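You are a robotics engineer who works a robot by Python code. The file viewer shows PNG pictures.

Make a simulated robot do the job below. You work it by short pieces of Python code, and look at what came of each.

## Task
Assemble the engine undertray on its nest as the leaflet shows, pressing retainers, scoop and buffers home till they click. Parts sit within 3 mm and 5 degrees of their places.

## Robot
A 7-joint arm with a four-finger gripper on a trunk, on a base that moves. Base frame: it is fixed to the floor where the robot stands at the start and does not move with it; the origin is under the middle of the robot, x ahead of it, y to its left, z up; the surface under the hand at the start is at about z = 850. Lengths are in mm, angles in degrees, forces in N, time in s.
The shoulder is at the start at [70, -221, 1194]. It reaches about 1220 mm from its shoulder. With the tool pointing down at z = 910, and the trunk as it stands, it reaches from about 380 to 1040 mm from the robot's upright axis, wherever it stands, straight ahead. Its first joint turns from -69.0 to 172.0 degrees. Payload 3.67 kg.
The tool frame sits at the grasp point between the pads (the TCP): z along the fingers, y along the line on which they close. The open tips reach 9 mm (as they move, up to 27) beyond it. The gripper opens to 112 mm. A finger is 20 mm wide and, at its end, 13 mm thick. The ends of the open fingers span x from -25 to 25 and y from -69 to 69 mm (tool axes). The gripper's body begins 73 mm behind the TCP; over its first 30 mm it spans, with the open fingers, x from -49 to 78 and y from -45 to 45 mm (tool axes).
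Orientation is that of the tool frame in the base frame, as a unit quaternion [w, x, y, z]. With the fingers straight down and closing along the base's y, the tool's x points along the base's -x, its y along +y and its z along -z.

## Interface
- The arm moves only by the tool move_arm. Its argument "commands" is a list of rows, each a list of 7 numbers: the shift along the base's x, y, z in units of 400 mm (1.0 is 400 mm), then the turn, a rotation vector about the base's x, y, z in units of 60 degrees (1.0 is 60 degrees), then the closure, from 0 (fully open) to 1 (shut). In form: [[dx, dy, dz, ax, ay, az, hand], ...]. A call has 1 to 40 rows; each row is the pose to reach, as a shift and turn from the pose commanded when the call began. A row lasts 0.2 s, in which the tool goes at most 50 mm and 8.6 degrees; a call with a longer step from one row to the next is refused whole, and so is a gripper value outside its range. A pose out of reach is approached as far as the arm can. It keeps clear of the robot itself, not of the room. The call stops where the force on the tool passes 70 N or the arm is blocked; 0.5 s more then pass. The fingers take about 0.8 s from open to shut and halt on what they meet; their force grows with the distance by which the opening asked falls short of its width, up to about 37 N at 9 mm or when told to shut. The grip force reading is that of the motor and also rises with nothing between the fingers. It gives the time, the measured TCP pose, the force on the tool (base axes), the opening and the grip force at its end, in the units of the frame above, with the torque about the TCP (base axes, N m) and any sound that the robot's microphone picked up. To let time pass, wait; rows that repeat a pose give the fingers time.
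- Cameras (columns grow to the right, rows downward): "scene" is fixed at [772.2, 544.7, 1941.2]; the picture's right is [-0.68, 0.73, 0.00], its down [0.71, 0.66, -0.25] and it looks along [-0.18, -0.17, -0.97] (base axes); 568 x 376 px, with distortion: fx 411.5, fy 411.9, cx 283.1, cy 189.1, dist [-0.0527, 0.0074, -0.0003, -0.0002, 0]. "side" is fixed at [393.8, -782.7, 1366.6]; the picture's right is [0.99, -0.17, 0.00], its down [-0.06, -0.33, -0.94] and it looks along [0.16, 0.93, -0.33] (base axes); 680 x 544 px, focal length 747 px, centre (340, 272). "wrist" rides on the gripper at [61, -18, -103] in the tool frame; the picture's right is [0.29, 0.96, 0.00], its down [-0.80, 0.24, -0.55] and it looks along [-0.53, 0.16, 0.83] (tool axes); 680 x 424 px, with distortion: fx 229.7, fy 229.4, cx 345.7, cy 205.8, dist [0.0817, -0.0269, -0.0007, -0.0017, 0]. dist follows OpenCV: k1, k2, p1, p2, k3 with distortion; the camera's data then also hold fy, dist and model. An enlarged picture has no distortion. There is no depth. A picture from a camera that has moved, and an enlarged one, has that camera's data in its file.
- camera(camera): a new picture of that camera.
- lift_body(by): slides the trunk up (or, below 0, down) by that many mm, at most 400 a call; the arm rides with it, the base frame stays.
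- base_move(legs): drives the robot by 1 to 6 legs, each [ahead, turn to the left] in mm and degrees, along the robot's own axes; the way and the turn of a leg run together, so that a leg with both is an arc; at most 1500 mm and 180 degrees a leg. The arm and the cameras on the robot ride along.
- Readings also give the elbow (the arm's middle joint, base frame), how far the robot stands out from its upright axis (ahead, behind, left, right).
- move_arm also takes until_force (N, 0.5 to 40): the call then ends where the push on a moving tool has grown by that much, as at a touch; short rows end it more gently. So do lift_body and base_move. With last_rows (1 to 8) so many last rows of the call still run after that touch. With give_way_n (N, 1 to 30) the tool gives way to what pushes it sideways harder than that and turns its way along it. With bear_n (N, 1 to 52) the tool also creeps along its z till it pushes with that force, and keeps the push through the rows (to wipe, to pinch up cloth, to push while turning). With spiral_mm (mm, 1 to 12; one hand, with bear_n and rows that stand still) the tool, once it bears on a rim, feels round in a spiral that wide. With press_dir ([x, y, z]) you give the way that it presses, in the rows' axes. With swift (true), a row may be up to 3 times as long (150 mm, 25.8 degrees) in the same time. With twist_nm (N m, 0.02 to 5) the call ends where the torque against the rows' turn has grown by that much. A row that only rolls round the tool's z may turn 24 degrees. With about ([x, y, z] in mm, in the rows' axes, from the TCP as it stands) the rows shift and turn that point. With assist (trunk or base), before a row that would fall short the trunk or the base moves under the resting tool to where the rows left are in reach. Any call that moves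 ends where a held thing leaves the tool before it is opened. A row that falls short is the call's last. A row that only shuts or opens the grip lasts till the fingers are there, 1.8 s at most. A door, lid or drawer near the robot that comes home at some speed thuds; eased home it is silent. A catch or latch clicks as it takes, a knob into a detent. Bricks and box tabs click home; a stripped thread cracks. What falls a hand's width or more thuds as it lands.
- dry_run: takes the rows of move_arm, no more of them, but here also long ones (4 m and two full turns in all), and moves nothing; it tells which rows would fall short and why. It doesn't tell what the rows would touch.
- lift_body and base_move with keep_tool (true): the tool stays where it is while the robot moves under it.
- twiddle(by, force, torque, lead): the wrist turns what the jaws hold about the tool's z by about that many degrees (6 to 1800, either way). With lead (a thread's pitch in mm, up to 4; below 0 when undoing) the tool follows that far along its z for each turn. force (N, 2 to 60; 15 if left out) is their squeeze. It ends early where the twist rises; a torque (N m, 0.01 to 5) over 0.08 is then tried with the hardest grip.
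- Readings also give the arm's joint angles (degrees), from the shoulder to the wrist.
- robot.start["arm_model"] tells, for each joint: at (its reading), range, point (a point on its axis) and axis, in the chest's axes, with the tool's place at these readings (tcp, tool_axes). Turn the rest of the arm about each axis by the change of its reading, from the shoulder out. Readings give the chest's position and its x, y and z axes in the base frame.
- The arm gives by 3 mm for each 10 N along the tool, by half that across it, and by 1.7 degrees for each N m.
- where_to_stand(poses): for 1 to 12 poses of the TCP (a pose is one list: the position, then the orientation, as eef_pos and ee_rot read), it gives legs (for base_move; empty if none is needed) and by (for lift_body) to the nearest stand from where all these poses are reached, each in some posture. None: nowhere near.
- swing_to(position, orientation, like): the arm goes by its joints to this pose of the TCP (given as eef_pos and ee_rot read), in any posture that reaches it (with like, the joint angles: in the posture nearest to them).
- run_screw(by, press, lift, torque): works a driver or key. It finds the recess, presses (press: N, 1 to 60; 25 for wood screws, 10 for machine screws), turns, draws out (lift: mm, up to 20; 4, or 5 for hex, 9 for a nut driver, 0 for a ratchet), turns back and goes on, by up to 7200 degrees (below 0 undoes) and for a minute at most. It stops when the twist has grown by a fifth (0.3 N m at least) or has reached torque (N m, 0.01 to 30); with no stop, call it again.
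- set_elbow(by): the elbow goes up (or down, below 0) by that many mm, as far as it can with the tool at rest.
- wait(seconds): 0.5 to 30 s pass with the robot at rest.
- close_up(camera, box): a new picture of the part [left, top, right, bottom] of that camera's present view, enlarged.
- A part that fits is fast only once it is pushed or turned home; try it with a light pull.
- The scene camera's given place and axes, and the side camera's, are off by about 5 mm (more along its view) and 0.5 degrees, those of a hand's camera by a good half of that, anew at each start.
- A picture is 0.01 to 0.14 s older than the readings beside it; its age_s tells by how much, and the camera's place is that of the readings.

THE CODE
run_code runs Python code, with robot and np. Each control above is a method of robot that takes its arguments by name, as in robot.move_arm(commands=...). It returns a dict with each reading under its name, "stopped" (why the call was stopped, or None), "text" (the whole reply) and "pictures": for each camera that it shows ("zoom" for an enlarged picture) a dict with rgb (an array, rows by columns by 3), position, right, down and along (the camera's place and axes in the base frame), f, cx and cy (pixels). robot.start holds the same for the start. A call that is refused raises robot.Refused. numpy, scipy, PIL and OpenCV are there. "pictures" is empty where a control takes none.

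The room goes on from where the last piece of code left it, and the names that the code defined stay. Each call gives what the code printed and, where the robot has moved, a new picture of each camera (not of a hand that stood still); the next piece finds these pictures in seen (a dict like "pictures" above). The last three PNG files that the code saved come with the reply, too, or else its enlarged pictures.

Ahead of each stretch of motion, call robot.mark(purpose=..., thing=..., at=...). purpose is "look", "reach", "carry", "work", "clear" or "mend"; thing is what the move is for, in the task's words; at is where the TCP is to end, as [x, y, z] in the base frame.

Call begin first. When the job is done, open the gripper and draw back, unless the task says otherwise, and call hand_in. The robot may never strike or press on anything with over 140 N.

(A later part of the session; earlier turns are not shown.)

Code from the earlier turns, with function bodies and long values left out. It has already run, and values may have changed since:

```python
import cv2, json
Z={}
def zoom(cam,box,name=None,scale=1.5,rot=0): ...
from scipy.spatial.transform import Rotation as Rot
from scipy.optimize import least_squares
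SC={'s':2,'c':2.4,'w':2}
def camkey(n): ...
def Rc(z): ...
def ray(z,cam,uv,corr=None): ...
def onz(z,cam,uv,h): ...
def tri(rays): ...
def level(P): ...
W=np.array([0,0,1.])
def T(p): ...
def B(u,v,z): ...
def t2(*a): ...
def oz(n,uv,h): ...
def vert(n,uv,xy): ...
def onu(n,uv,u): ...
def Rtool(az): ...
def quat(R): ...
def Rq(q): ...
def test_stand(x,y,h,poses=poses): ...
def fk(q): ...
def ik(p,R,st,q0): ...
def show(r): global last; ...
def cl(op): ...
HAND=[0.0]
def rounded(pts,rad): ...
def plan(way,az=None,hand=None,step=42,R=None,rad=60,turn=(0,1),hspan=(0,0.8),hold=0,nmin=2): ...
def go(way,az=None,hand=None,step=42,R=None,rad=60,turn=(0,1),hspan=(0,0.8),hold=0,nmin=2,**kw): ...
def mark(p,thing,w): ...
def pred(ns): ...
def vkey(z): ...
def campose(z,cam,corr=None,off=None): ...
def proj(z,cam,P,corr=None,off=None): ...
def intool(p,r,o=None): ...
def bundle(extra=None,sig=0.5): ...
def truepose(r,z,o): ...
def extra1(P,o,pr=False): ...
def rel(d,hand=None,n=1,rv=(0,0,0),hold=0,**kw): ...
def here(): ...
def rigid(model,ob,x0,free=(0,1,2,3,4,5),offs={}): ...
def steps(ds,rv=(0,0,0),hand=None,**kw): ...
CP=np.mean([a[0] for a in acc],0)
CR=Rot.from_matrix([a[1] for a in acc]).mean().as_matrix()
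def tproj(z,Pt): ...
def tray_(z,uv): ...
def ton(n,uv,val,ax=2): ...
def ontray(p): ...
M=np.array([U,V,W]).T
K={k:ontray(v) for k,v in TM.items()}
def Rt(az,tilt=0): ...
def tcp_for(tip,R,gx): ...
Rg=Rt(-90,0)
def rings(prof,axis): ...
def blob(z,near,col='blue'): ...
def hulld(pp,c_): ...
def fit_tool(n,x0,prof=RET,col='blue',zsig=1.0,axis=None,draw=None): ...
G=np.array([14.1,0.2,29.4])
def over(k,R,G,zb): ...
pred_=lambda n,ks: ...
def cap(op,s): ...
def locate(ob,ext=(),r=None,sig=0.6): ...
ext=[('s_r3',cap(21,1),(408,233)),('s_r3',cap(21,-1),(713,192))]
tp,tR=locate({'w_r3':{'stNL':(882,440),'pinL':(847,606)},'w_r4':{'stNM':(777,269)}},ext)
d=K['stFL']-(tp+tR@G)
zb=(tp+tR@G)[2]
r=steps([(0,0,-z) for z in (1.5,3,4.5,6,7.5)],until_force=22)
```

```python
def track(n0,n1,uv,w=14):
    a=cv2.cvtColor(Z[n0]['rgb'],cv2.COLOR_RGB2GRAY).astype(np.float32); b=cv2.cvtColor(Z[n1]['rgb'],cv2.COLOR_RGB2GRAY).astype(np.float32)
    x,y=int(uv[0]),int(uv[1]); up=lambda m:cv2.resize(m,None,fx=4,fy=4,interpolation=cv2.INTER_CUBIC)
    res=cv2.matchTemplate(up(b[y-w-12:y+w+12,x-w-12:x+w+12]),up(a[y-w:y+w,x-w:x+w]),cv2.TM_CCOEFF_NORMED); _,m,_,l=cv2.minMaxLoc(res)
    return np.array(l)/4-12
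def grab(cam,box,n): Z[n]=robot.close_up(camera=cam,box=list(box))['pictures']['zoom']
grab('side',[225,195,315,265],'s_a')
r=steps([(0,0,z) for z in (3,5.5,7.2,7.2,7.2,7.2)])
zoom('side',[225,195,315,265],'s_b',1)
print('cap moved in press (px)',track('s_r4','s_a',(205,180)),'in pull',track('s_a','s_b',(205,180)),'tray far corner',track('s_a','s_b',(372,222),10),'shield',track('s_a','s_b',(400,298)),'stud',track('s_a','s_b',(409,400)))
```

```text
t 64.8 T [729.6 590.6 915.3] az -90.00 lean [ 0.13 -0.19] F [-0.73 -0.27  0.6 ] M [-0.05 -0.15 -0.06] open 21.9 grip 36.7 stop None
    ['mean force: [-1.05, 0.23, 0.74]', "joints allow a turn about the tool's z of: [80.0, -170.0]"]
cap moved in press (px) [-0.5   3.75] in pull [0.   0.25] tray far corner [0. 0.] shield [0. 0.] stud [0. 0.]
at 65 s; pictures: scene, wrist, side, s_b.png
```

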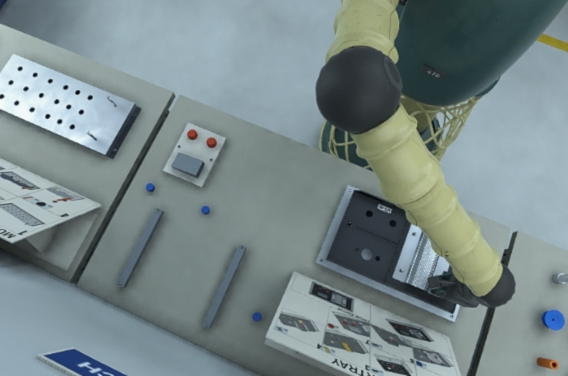

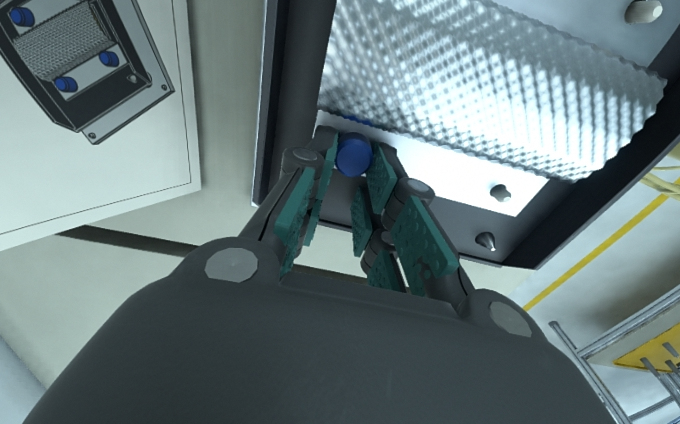

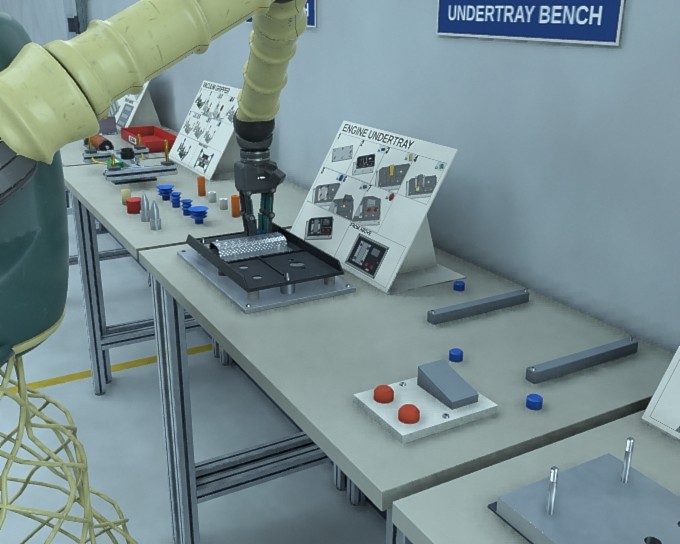

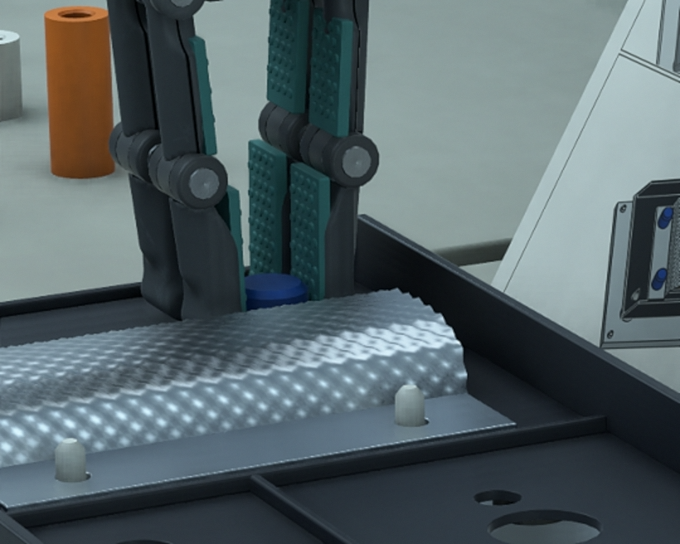

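```python
r=steps([(0,0,1.5)]*4)
grab('side',[225,195,315,265],'s_b')
print('in pull',track('s_a','s_b',(205,180)),'tray far corner',track('s_a','s_b',(372,222),10),'shield',track('s_a','s_b',(400,298)),'stud',track('s_a','s_b',(409,400)))
print('leaflet plate',T(oz('s_tray',(325,277),852)),'support foot',T(oz('s_tray',(172,215),852)),T(oz('s_tray',(0,250),852)))
print('leaflet top',T(tri([ray(Z['c_tray'],'scene',np.array((1168,875))/2.4),ray(robot.start['pictures']['side'],'side',(457,149))])),'foot',T(oz('c_nest',(78,555),853)))
R4=Rt(-90,14); t4=tcp_for([K['R4'][0],K['R4'][1],854.5],R4,14.5); print(K['R4'],t4)
for pt in [(-25,33,0),(-35,45,-73),(-49,20,-85),(-45,0,-150),(-50,0,-221)]: print(pt,t4+M.T@R4@np.array(pt))
zoom('side',[380,130,490,305],'s_lf',1)
```

```text
t 65.7 T [729.31 589.22 916.5 ] az -90.00 lean [ 0.07 -0.09] F [ 0.58 -0.74 -2.4 ] M [ 0.07 -0.15  0.02] open 21.9 grip 36.6 stop None
    ['mean force: [-0.38, 0.06, -1.98]', "joints allow a turn about the tool's z of: [80.0, -170.0]"]
in pull [ 0.25 -2.75] tray far corner [ 0.  -3.5] shield [ 0.25 -2.75] stud [ 0.25 -2.  ]
leaflet plate [1027.87  234.73  852.  ] support foot [1019.86  320.14  852.  ] [936.72 318.54 852.  ]
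leaflet top [ 986.25  234.35 1115.45] foot [836.42 234.1  853.  ]
[976.58 192.2  864.5 ] [976.58 199.78 884.01]
(-25, 33, 0) [943.58 224.04 890.06]
(-35, 45, -73) [931.58 216.08 963.31]
(-49, 20, -85) [956.58 226.76 978.34]
(-45, 0, -150) [ 976.58  207.16 1040.44]
(-50, 0, -221) [ 976.58  194.83 1110.54]
at 66 s; pictures: scene, wrist, side, s_lf.png
```

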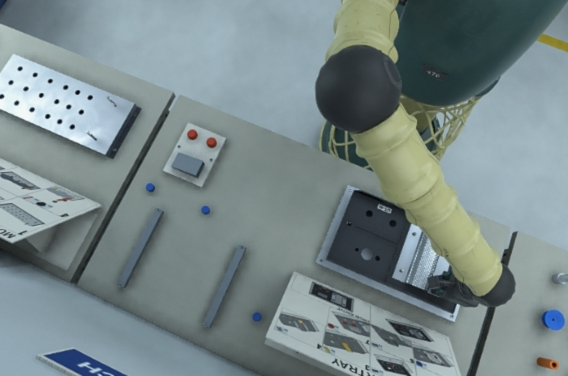

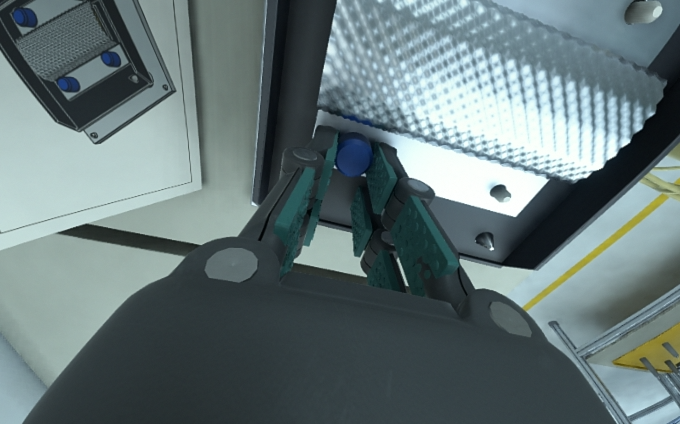

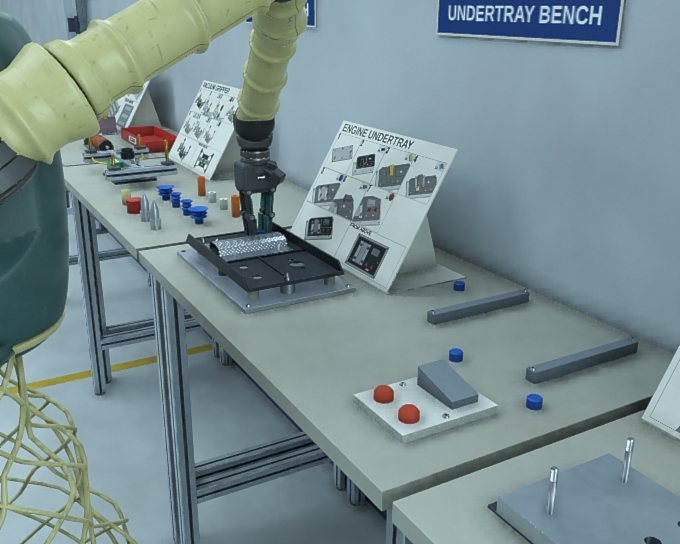

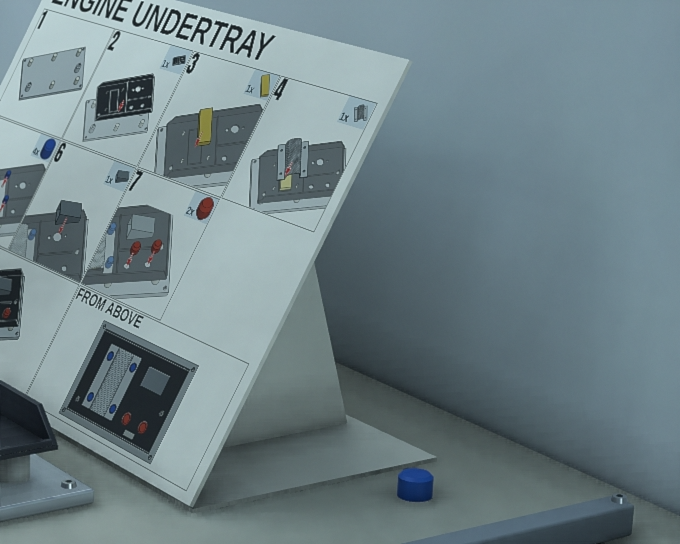

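```python
def boxpts(x,y,z,n=7): return np.array([[a,b,c_] for a in np.linspace(*x,n) for b in np.linspace(*y,n) for c_ in np.linspace(*z,n)])
GP=np.vstack([boxpts((-26,26),(-45,45),(-78,27)),boxpts((-36,78),(-45,45),(-135,-73)),boxpts((-50,-30),(-25,25),(-135,-80)),boxpts((-42,42),(-42,42),(-270,-135))])
def leafclear(rows):
    p0=np.array(last['eef_pos']); R0=Rq(last['ee_rot']); best=1e9
    a=np.array([836.4,234,853.]); e=np.array([986.3,234,1115.5])-a; L=np.linalg.norm(e); e/=L
    rr=np.vstack([np.zeros(7),rows]); rr=np.vstack([rr,(rr[1:]+rr[:-1])/2])
    for w in rr:
        Pw=(p0+w[:3]*400+GP@(Rot.from_rotvec(np.radians(w[3:6]*60)).as_matrix()@R0).T)@M
        q=a+np.clip((Pw-a)@e,0,L)[:,None]*e; q[:,1]=np.clip(Pw[:,1],234,660)
        best=min(best,np.linalg.norm(Pw-q,axis=1).min())
    return best
mark('clear','retainer',(729,589,975))
r=rel((0,0,-1.0),hand=cl(36),hold=1)
h=here(); way=[h+[0,0,60],(740,150,975),(t4[0],160,950),t4]; kw=dict(R=R4,hand=cl(40),rad=70,turn=(0.15,0.7),hspan=(0.15,0.6))
rows=plan(way,**kw); cc=leafclear(rows); dr=robot.dry_run(commands=rows)['text']; print(cc,len(rows),dr)
mark('reach','retainer',t4)
if cc>15 and 'every row' in dr:
    r=go(way,**kw)
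    zoom('wrist',[260,90,460,220],'w_r2',1)
    up=Rq(last['ee_rot']).T@W; g0=np.array([14.5,0,26.8])-4.9*up
    g=fit_tool('w_r2',g0); print(M.T@Rq(last['ee_rot'])@(g-g0))
```

```text
t 66.4 T [730.08 589.89 915.7 ] az -90.00 lean [ 0.23 -0.12] F [ 0.01 -0.85 -0.5 ] M [0.01 0.01 0.02] open 36.1 grip 0.1 stop None
    ["joints allow a turn about the tool's z of: [80.0, -170.0]"]
22.900569751894395 20 every row is in reach
t 71.0 T [976.77 198.86 884.  ] az -90.20 lean [-0.08 13.82] F [ 0.27 -0.42 -0.8 ] M [-0.02 -0.    0.02] open 38.9 grip 0.0 stop None
    ["joints allow a turn about the tool's z of: [290.0, -120.0]"]
base in tool [12.93  0.09 31.81] inliers 0.73
[-0.09  2.73  0.42]
at 71 s; pictures: scene, wrist, side, w_r2.png
```

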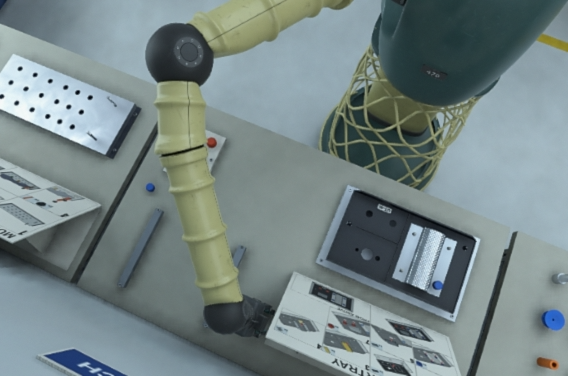

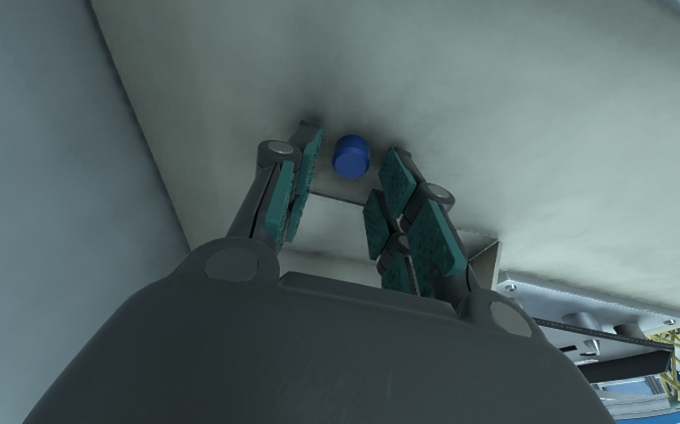

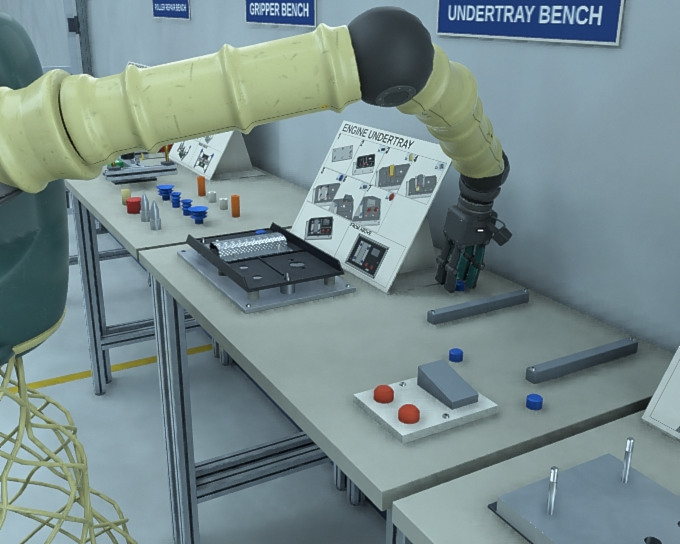

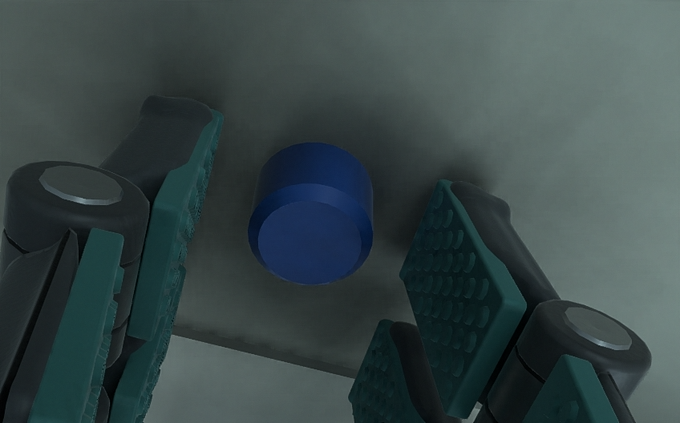

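```python
r=steps([(0,3,0)]*3,hand=1.0)
grab('wrist',[260,90,460,220],'w_r2'); UP=Rq(last['ee_rot']).T@W
G=fit_tool('w_r2',[15.8,0.1,31.2],zsig=0.15)
tg=over('stNL',R4,G,904); mark('carry','retainer',tg)
h=here(); way=[(h[0],165,950),(740,150,985),(tg[0],tg[1],985),tg]; kw=dict(R=R4,rad=60)
rows=plan(way,**kw); cc=leafclear(rows); dr=robot.dry_run(commands=rows)['text']; print(cc,len(rows),dr)
if cc>15 and 'every row' in dr and 19<r['opening']<24:
    r=go(way,**kw)
    grab('wrist',[260,90,460,220],'w_r2'); G=fit_tool('w_r2',G,zsig=0.1)
    zoom('wrist',[100,60,460,290],'w_r3',2)
    zoom('side',[185,195,275,265],'s_r3',2)
```

```text
t 71.6 T [975.59 200.88 883.6 ] az -90.20 lean [-0.08 13.82] F [ 0.06 -0.13  0.2 ] M [-0.01  0.01  0.03] open 21.5 grip 36.4 stop None
    ['mean force: [-0.03, 0.35, 0.95]', "joints allow a turn about the tool's z of: [290.0, -120.0]"]
base in tool [15.77  0.2  31.95] inliers 0.62
21.654079958509193 21 every row is in reach
t 76.2 T [632.66 584.4  938.  ] az -90.20 lean [-0.08 13.82] F [-0.22 -0.03  1.2 ] M [-0.01 -0.06  0.  ] open 21.5 grip 36.9 stop None
    ["joints allow a turn about the tool's z of: [110.0, -180.0]"]
base in tool [15.72  0.18 31.94] inliers 0.65
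at 76 s; pictures: scene, wrist, side, w_r3.png, s_r3.png
```

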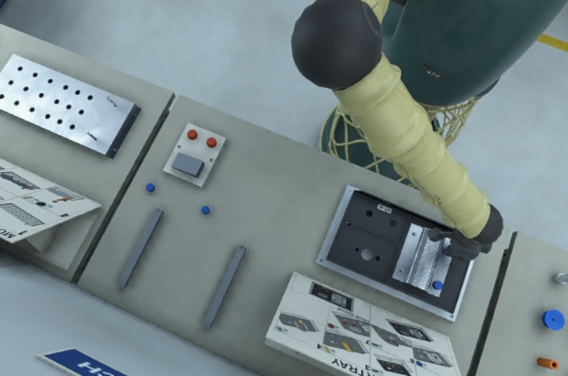

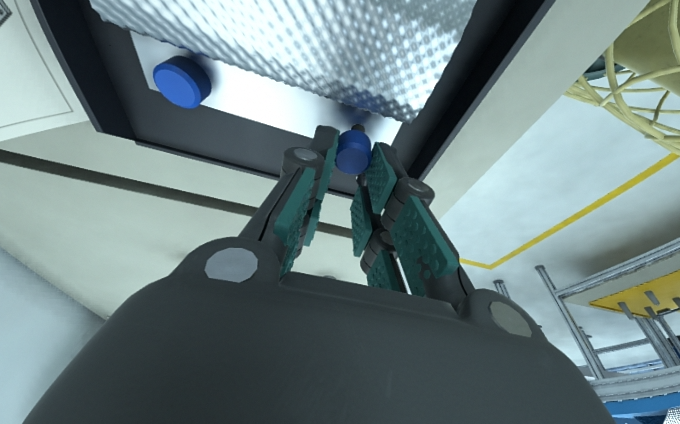

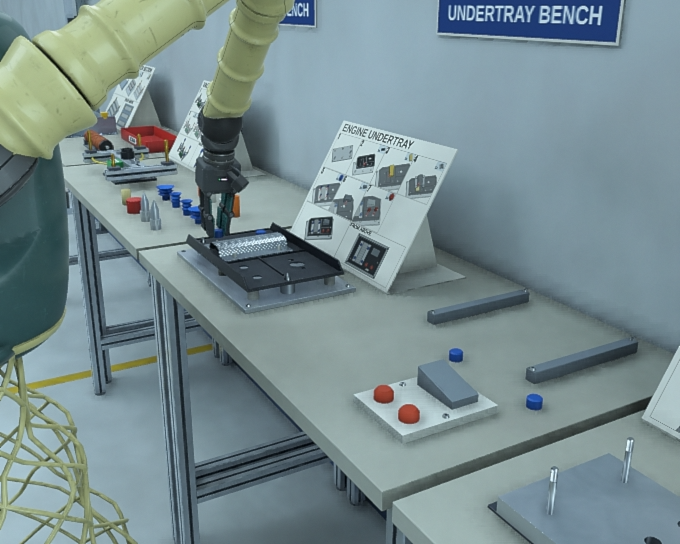

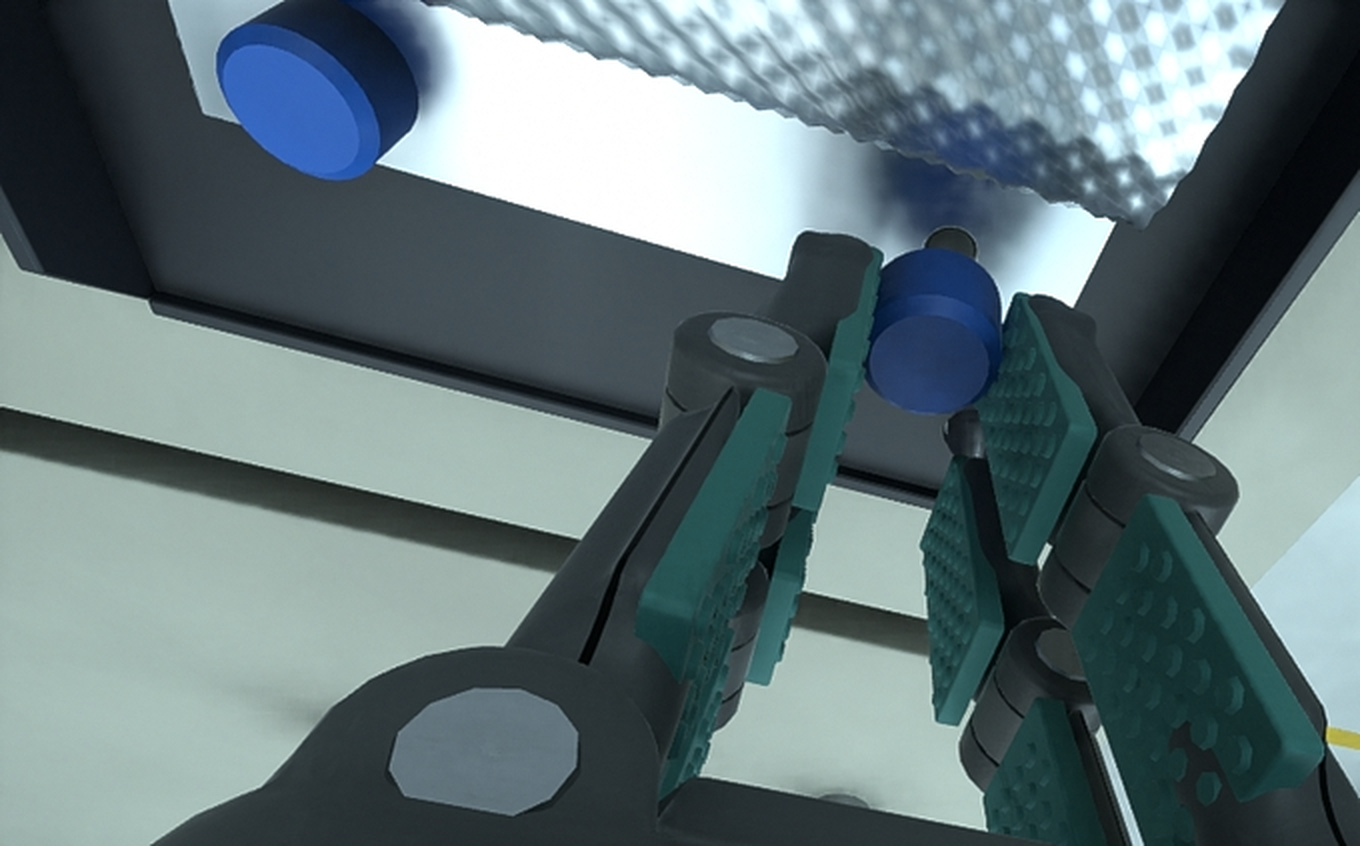

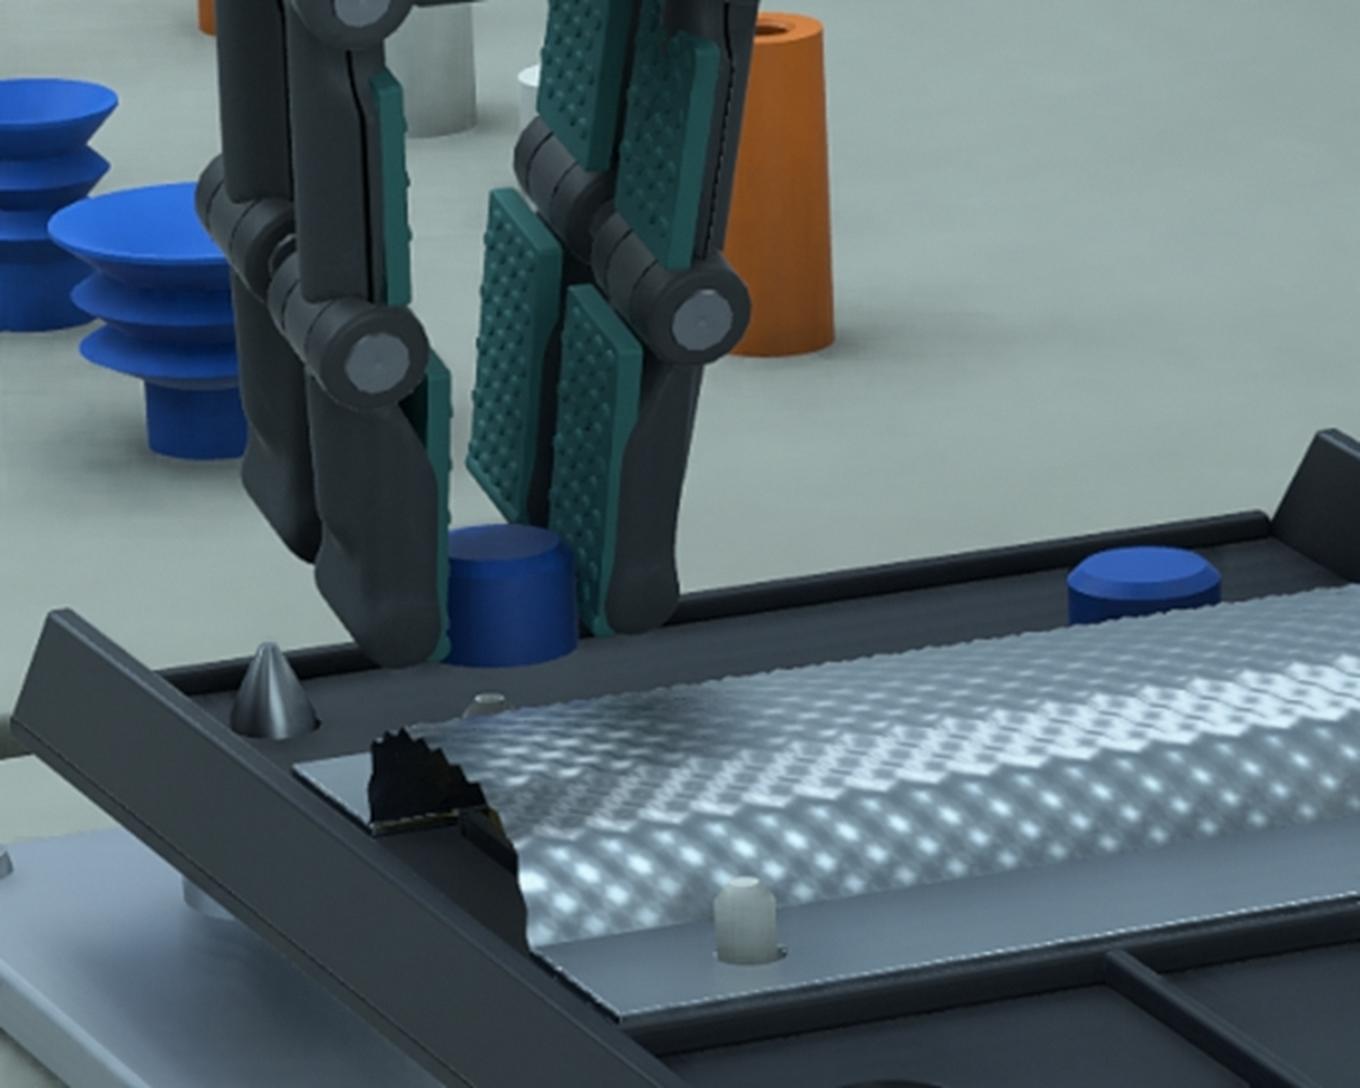

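```python
print('first retainer top',T(vert('s_r3',(1144,561),B(*K['stFL']))),'stud tip',T(vert('s_r3',(490,698),B(*K['stNL']))),T(vert('s_r3',(744,881),B(*K['stNM']))),K['stNM'])
K['r1top']=np.r_[K['stFL'][:2],901.2]; K['stNLb']=np.r_[K['stNL'][:2],885.3]
ext=[('s_r3',cap(20.8,1),(378,363)),('s_r3',cap(20.8,-1),(701,320))]
tp,tR=locate({'w_r3':{'r1top':(293,109),'stNLb':(950,253)}},ext,sig=0.9)
d=K['stNL']-(tp+tR@G); print(d,'axis',np.degrees((tR@UP)[:2]))
print('retainer top in side',proj(Z['s_r3'],'side',B(*(tp+tR@(G+15*UP))))*2)
```

```text
first retainer top [729.87 574.51 902.13] stud tip [629.84 574.54 896.13] [629.74 480.57 896.29] [629.33 480.73 896.52]
tool [631.52 583.48 937.6 ] d [-0.67 -0.05 -0.4  -0.    0.07  0.15] az -89.98 lean [-0.25 13.91] res [ 0.4  0.3  0.2 -0.3 -0.3 -0.2 -0.1  0.4]
[-1.89 -1.26 -6.32] axis [ 0.11 -0.09]
retainer top in side [488.43 545.71]
at 76 s; pictures: none, as the robot has not moved
```

```python
def press(d,zb,seat,over_=6.5,force=21):
    zs=[zb-1.5]; 
    while zs[-1]>seat-over_+1e-6: zs.append(max(zs[-1]-(3 if zs[-1]>seat+4 else 2),seat-over_))
    return steps([(d[0],d[1],z-zb) for z in zs],until_force=force)
def pull(extra=1.5):
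    up=last['ft_force'][2]*0.39+extra
    return steps([(0,0,up*f) for f in (.4,.75,1,1,1,1)])
zb=(tp+tR@G)[2]
mark('work','retainer',over('stNL',R4,G,886.3))
r=press((-1.9,-1.0),zb,886.0)
if 'snap' in r['text'] or 'click' in r['text']: r=pull()
zoom('side',[185,195,275,265],'s_b',1)
```

```text
t 78.4 T [628.44 583.92 921.4 ] az -90.18 lean [ 0.01 13.88] F [ 2.84  1.95 14.4 ] M [-0.08  0.02 -0.01] open 21.5 grip 37.3 stop None
    ["joints allow a turn about the tool's z of: [110.0, -180.0]", 'heard: snap']
t 79.9 T [627.97 582.92 921.1 ] az -90.21 lean [-0.21 14.  ] F [ 2.71  0.72 -1.7 ] M [-0.   -0.01 -0.01] open 21.5 grip 36.7 stop None
    ['mean force: [1.92, 2.55, -2.58]', "joints allow a turn about the tool's z of: [110.0, -180.0]"]
at 80 s; pictures: scene, wrist, side, s_b.png
```

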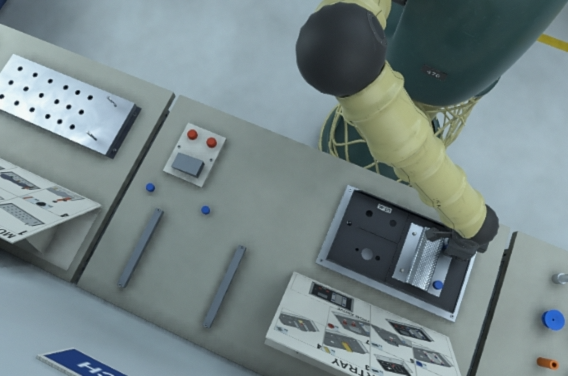

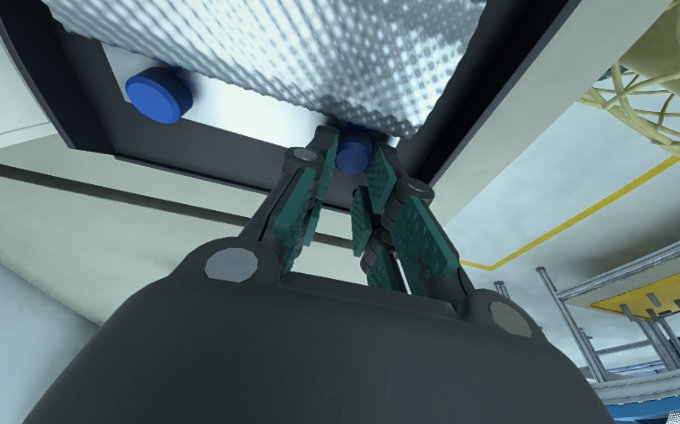

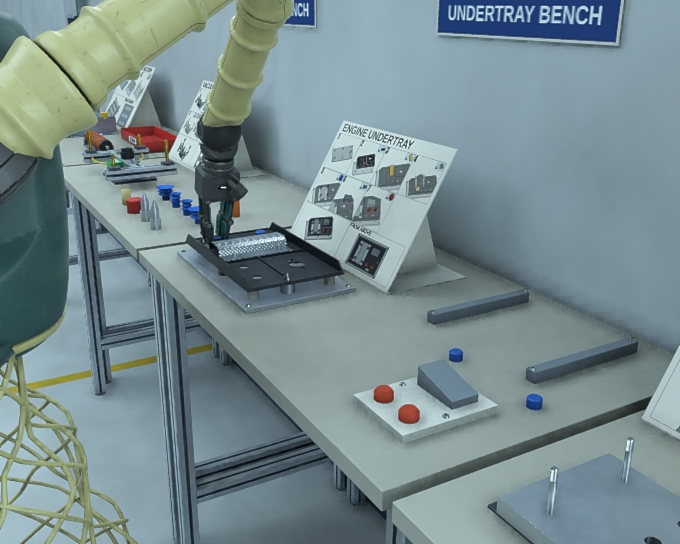

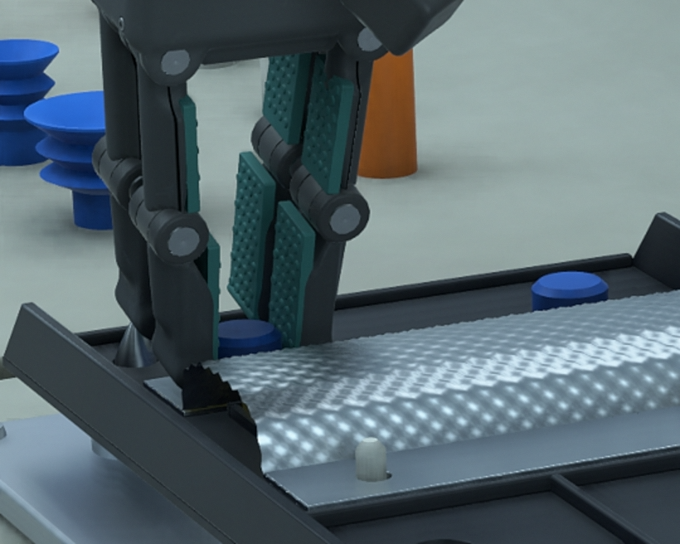

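```python
CMD=B(628.4,582.5,921.5)
def send(rows,**kw):
    global CMD
    r=robot.move_arm(commands=rows,**kw); HAND[0]=rows[-1][6]
    p=np.array(r['eef_pos']); F=np.array(r['ft_force'])
    if r['stopped']: CMD=p-F*[.15,.15,.35]
    else:
        CMD=CMD+np.array(rows[-1][:3])*400
        if np.linalg.norm(F)<2.5: CMD=CMD+0.25*(p-CMD)
    show(r); print('    cmd',T(CMD)); return r
def plan(way,az=None,hand=None,step=42,R=None,rad=60,turn=(0,1),hspan=(0,0.8),hold=0,nmin=2):
    p0=CMD.copy(); R0=Rq(last['ee_rot'])
    pts=rounded([p0]+[B(*w) for w in way],rad)
    s=np.r_[0,np.cumsum(np.linalg.norm(np.diff(pts,axis=0),axis=1))]; L=max(s[-1],1e-6)
    Rt_=R if R is not None else (Rtool(az) if az is not None else R0)
    rv=np.degrees(Rot.from_matrix(Rt_@R0.T).as_rotvec()); h0=HAND[0]; h1=h0 if hand is None else hand
    for n in range(nmin,41):
        w=np.minimum(1,np.minimum(np.arange(1,n+1)/3.0,(np.arange(n,0,-1)-0.4)/3.3)); f=np.cumsum(w)/w.sum()
        pp=np.array([np.interp(f*L,s,pts[:,k]) for k in range(3)]).T
        fr=np.clip((f-turn[0])/(turn[1]-turn[0]),0,1)
        if np.diff(np.r_[0,f]).max()*L<=step and np.diff(np.r_[0,fr]).max()*np.linalg.norm(rv)<=8.3: break
    fh=np.clip((f-hspan[0])/(hspan[1]-hspan[0]),0,1)
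    rows=[[*map(float,(pp[i]-p0)/400),*map(float,rv*fr[i]/60),float(h0+(h1-h0)*fh[i])] for i in range(n)]
    return rows+[rows[-1]]*hold
def go(way,**kw): return send(plan(way,**kw))
def steps(ds,rv=(0,0,0),hand=None,**kw):
    h=HAND[0] if hand is None else hand
    return send([[*map(float,B(*d)/400),*map(float,B(*rv)/60),float(h)] for d in ds],**kw)
def here(): return T(CMD)
mark('clear','retainer',(629,583,980))
r=steps([(0,0,-0.7)]*2,hand=cl(34))
R2_=Rt(-90,-8); t2_=tcp_for([K['R2'][0],K['R2'][1],853.6],R2_,-14.5)
mark('reach','retainer',t2_)
h=here(); way=[h+[0,0,60],(t2_[0]-10,t2_[1],965),t2_]; kw=dict(R=R2_,hand=cl(40),rad=45,turn=(0.15,0.8),hspan=(0.15,0.6))
rows=plan(way,**kw); cc=leafclear(rows); dr=robot.dry_run(commands=rows)['text']; print(cc,len(rows),dr)
if cc>15 and 'every row' in dr:
    r=go(way,**kw)
    zoom('wrist',[250,120,450,250],'w_r2',1)
    up=Rq(last['ee_rot']).T@W; g0=np.array([-14.5,0,26.8])-4.0*up
    g=fit_tool('w_r2',g0); dg=M.T@Rq(last['ee_rot'])@(g-g0); print(dg)
    zoom('side',[185,215,300,275],'s_b',1.5)
```

```text
t 80.7 T [628.14 581.9  923.2 ] az -89.62 lean [-0.21 13.91] F [-0.87  0.53 -0.3 ] M [0.   0.   0.02] open 34.9 grip 0.1 stop None
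    ["joints allow a turn about the tool's z of: [110.0, -180.0]"]
    cmd [628.33 582.35 921.4 ]
112.93120208059534 21 every row is in reach
t 85.5 T [780.92 -56.97 883.6 ] az -90.20 lean [ 0.05 -8.05] F [ 0.47 -0.17 -0.1 ] M [ 0.   -0.05  0.02] open 40.9 grip 0.1 stop None
    ["joints allow a turn about the tool's z of: [320.0, -120.0]"]
    cmd [781.77 -57.4  882.52]
base in tool [-16.05  -0.15  32.17] inliers 0.77
[ 0.16  0.78 -1.53]
at 86 s; pictures: scene, wrist, side, w_r2.png, s_b.png
```

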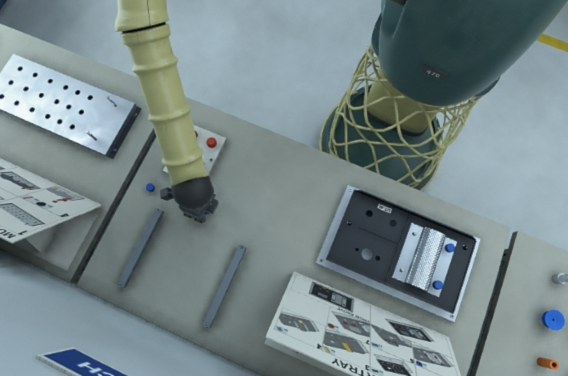

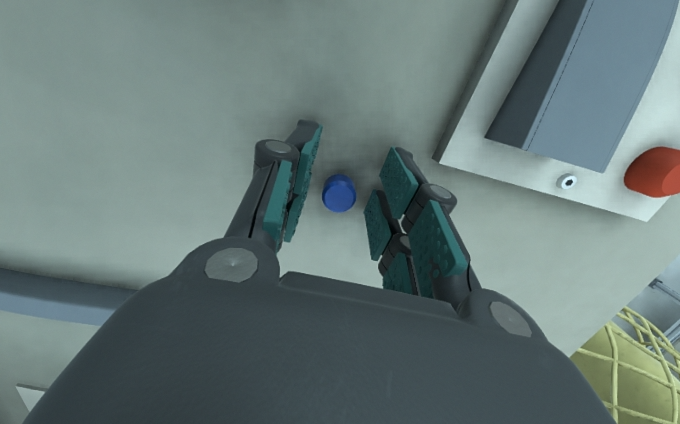

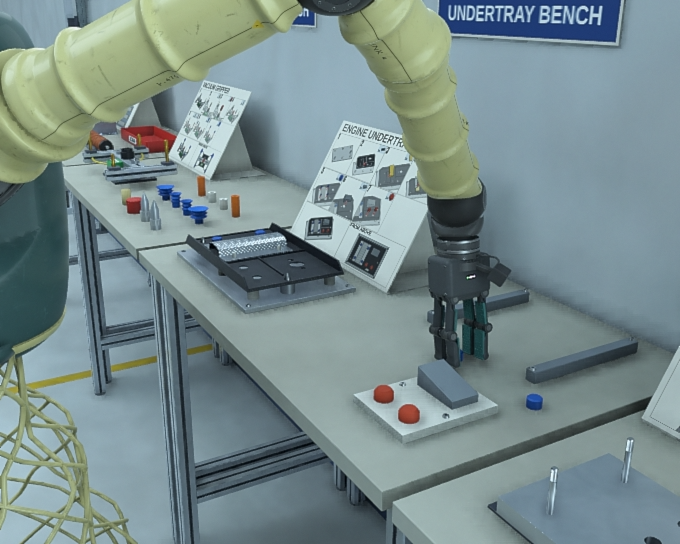

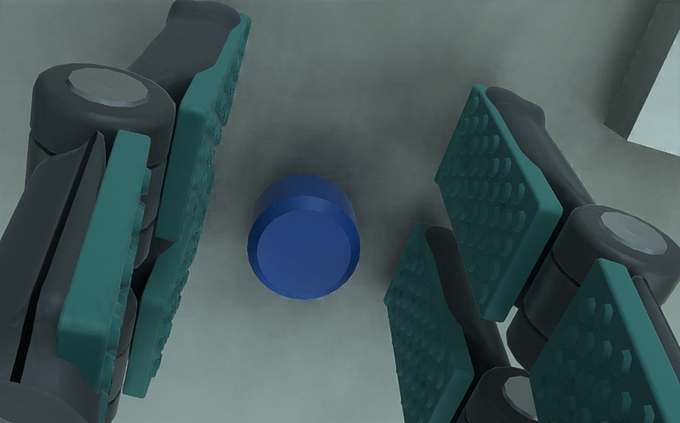

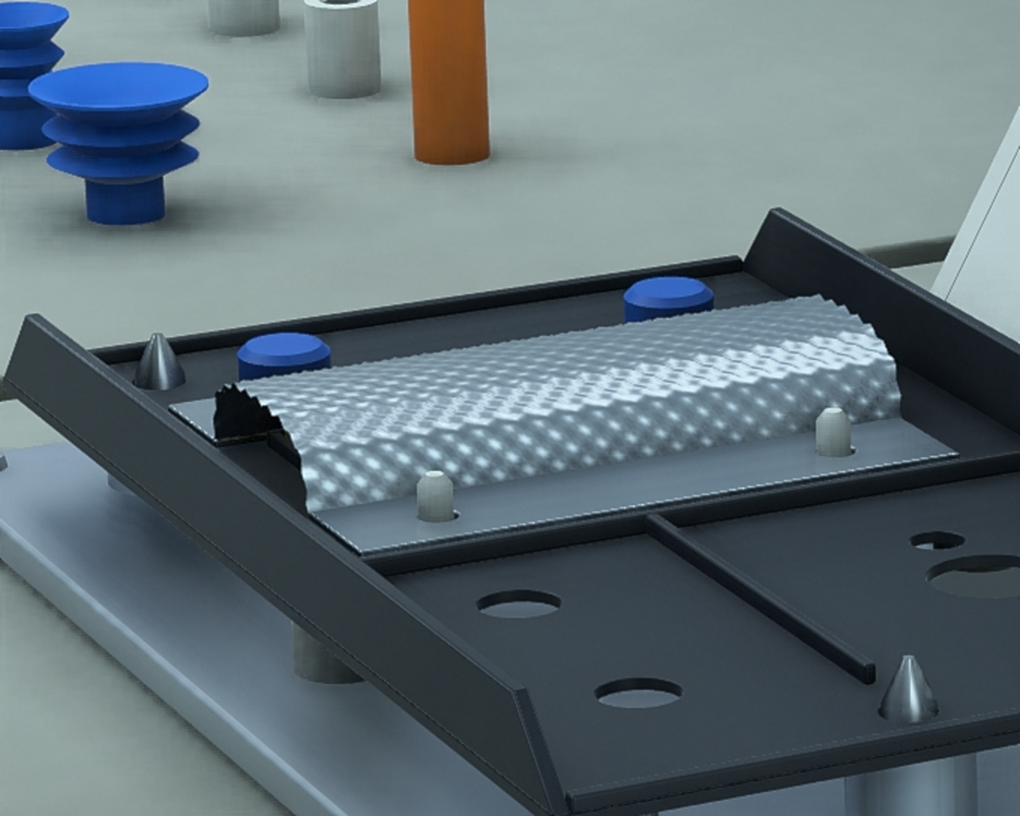

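```python
for k,a in (('stNL',(283,342)),('stFL',(668,286)),('stNM',(434,473)),('stFM',(832,410))): print(k,T(vert('s_b',np.array(a)*2/1.5,B(*K[k]))))
r=steps([(0,0.3,-1.0)]*3,hand=1.0)
grab('wrist',[250,120,450,250],'w_r2'); UP=Rq(last['ee_rot']).T@W
G=fit_tool('w_r2',[-15.5,0.1,31.0],zsig=0.15,draw='fit.png')
tg=over('stFM',R2_,G,904); mark('carry','retainer',tg)
h=here(); way=[h+[0,0,90],(tg[0],tg[1],980),tg]; kw=dict(R=R2_,rad=50)
rows=plan(way,**kw); cc=leafclear(rows); dr=robot.dry_run(commands=rows)['text']; print(cc,len(rows),dr)
if cc>15 and 'every row' in dr and 19<r['opening']<24:
    r=go(way,**kw)
    grab('wrist',[250,120,450,250],'w_r2'); G=fit_tool('w_r2',G,zsig=0.1)
    zoom('wrist',[260,10,620,270],'w_r3',2)
    zoom('side',[240,205,330,275],'s_r3',2)
```

```text
stNL [629.08 574.82 902.02]
stFL [729.09 574.85 901.9 ]
stNM [629.18 480.79 896.28]
stFM [728.98 480.91 896.25]
t 86.2 T [780.72 -57.53 881.5 ] az -90.20 lean [ 0.08 -7.89] F [ 0.41 -0.04  1.9 ] M [-0.01 -0.06  0.01] open 21.7 grip 36.8 stop None
    ['mean force: [0.19, 0.1, 1.76]', "joints allow a turn about the tool's z of: [320.0, -120.0]"]
    cmd [781.51 -57.21 881.51]
base in tool [-16.11   0.19  31.02] inliers 0.55
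78.50910870868539 18 every row is in reach
t 90.3 T [730.04 469.91 937.7 ] az -90.20 lean [ 0.05 -8.05] F [-0.13 -0.06  0.  ] M [0.02 0.02 0.04] open 21.7 grip 37.0 stop None
    ["joints allow a turn about the tool's z of: [100.0, -160.0]"]
    cmd [729.64 469.31 937.15]
base in tool [-16.09   0.17  31.02] inliers 0.34
at 90 s; pictures: scene, wrist, side, fit.png, w_r3.png, s_r3.png
```

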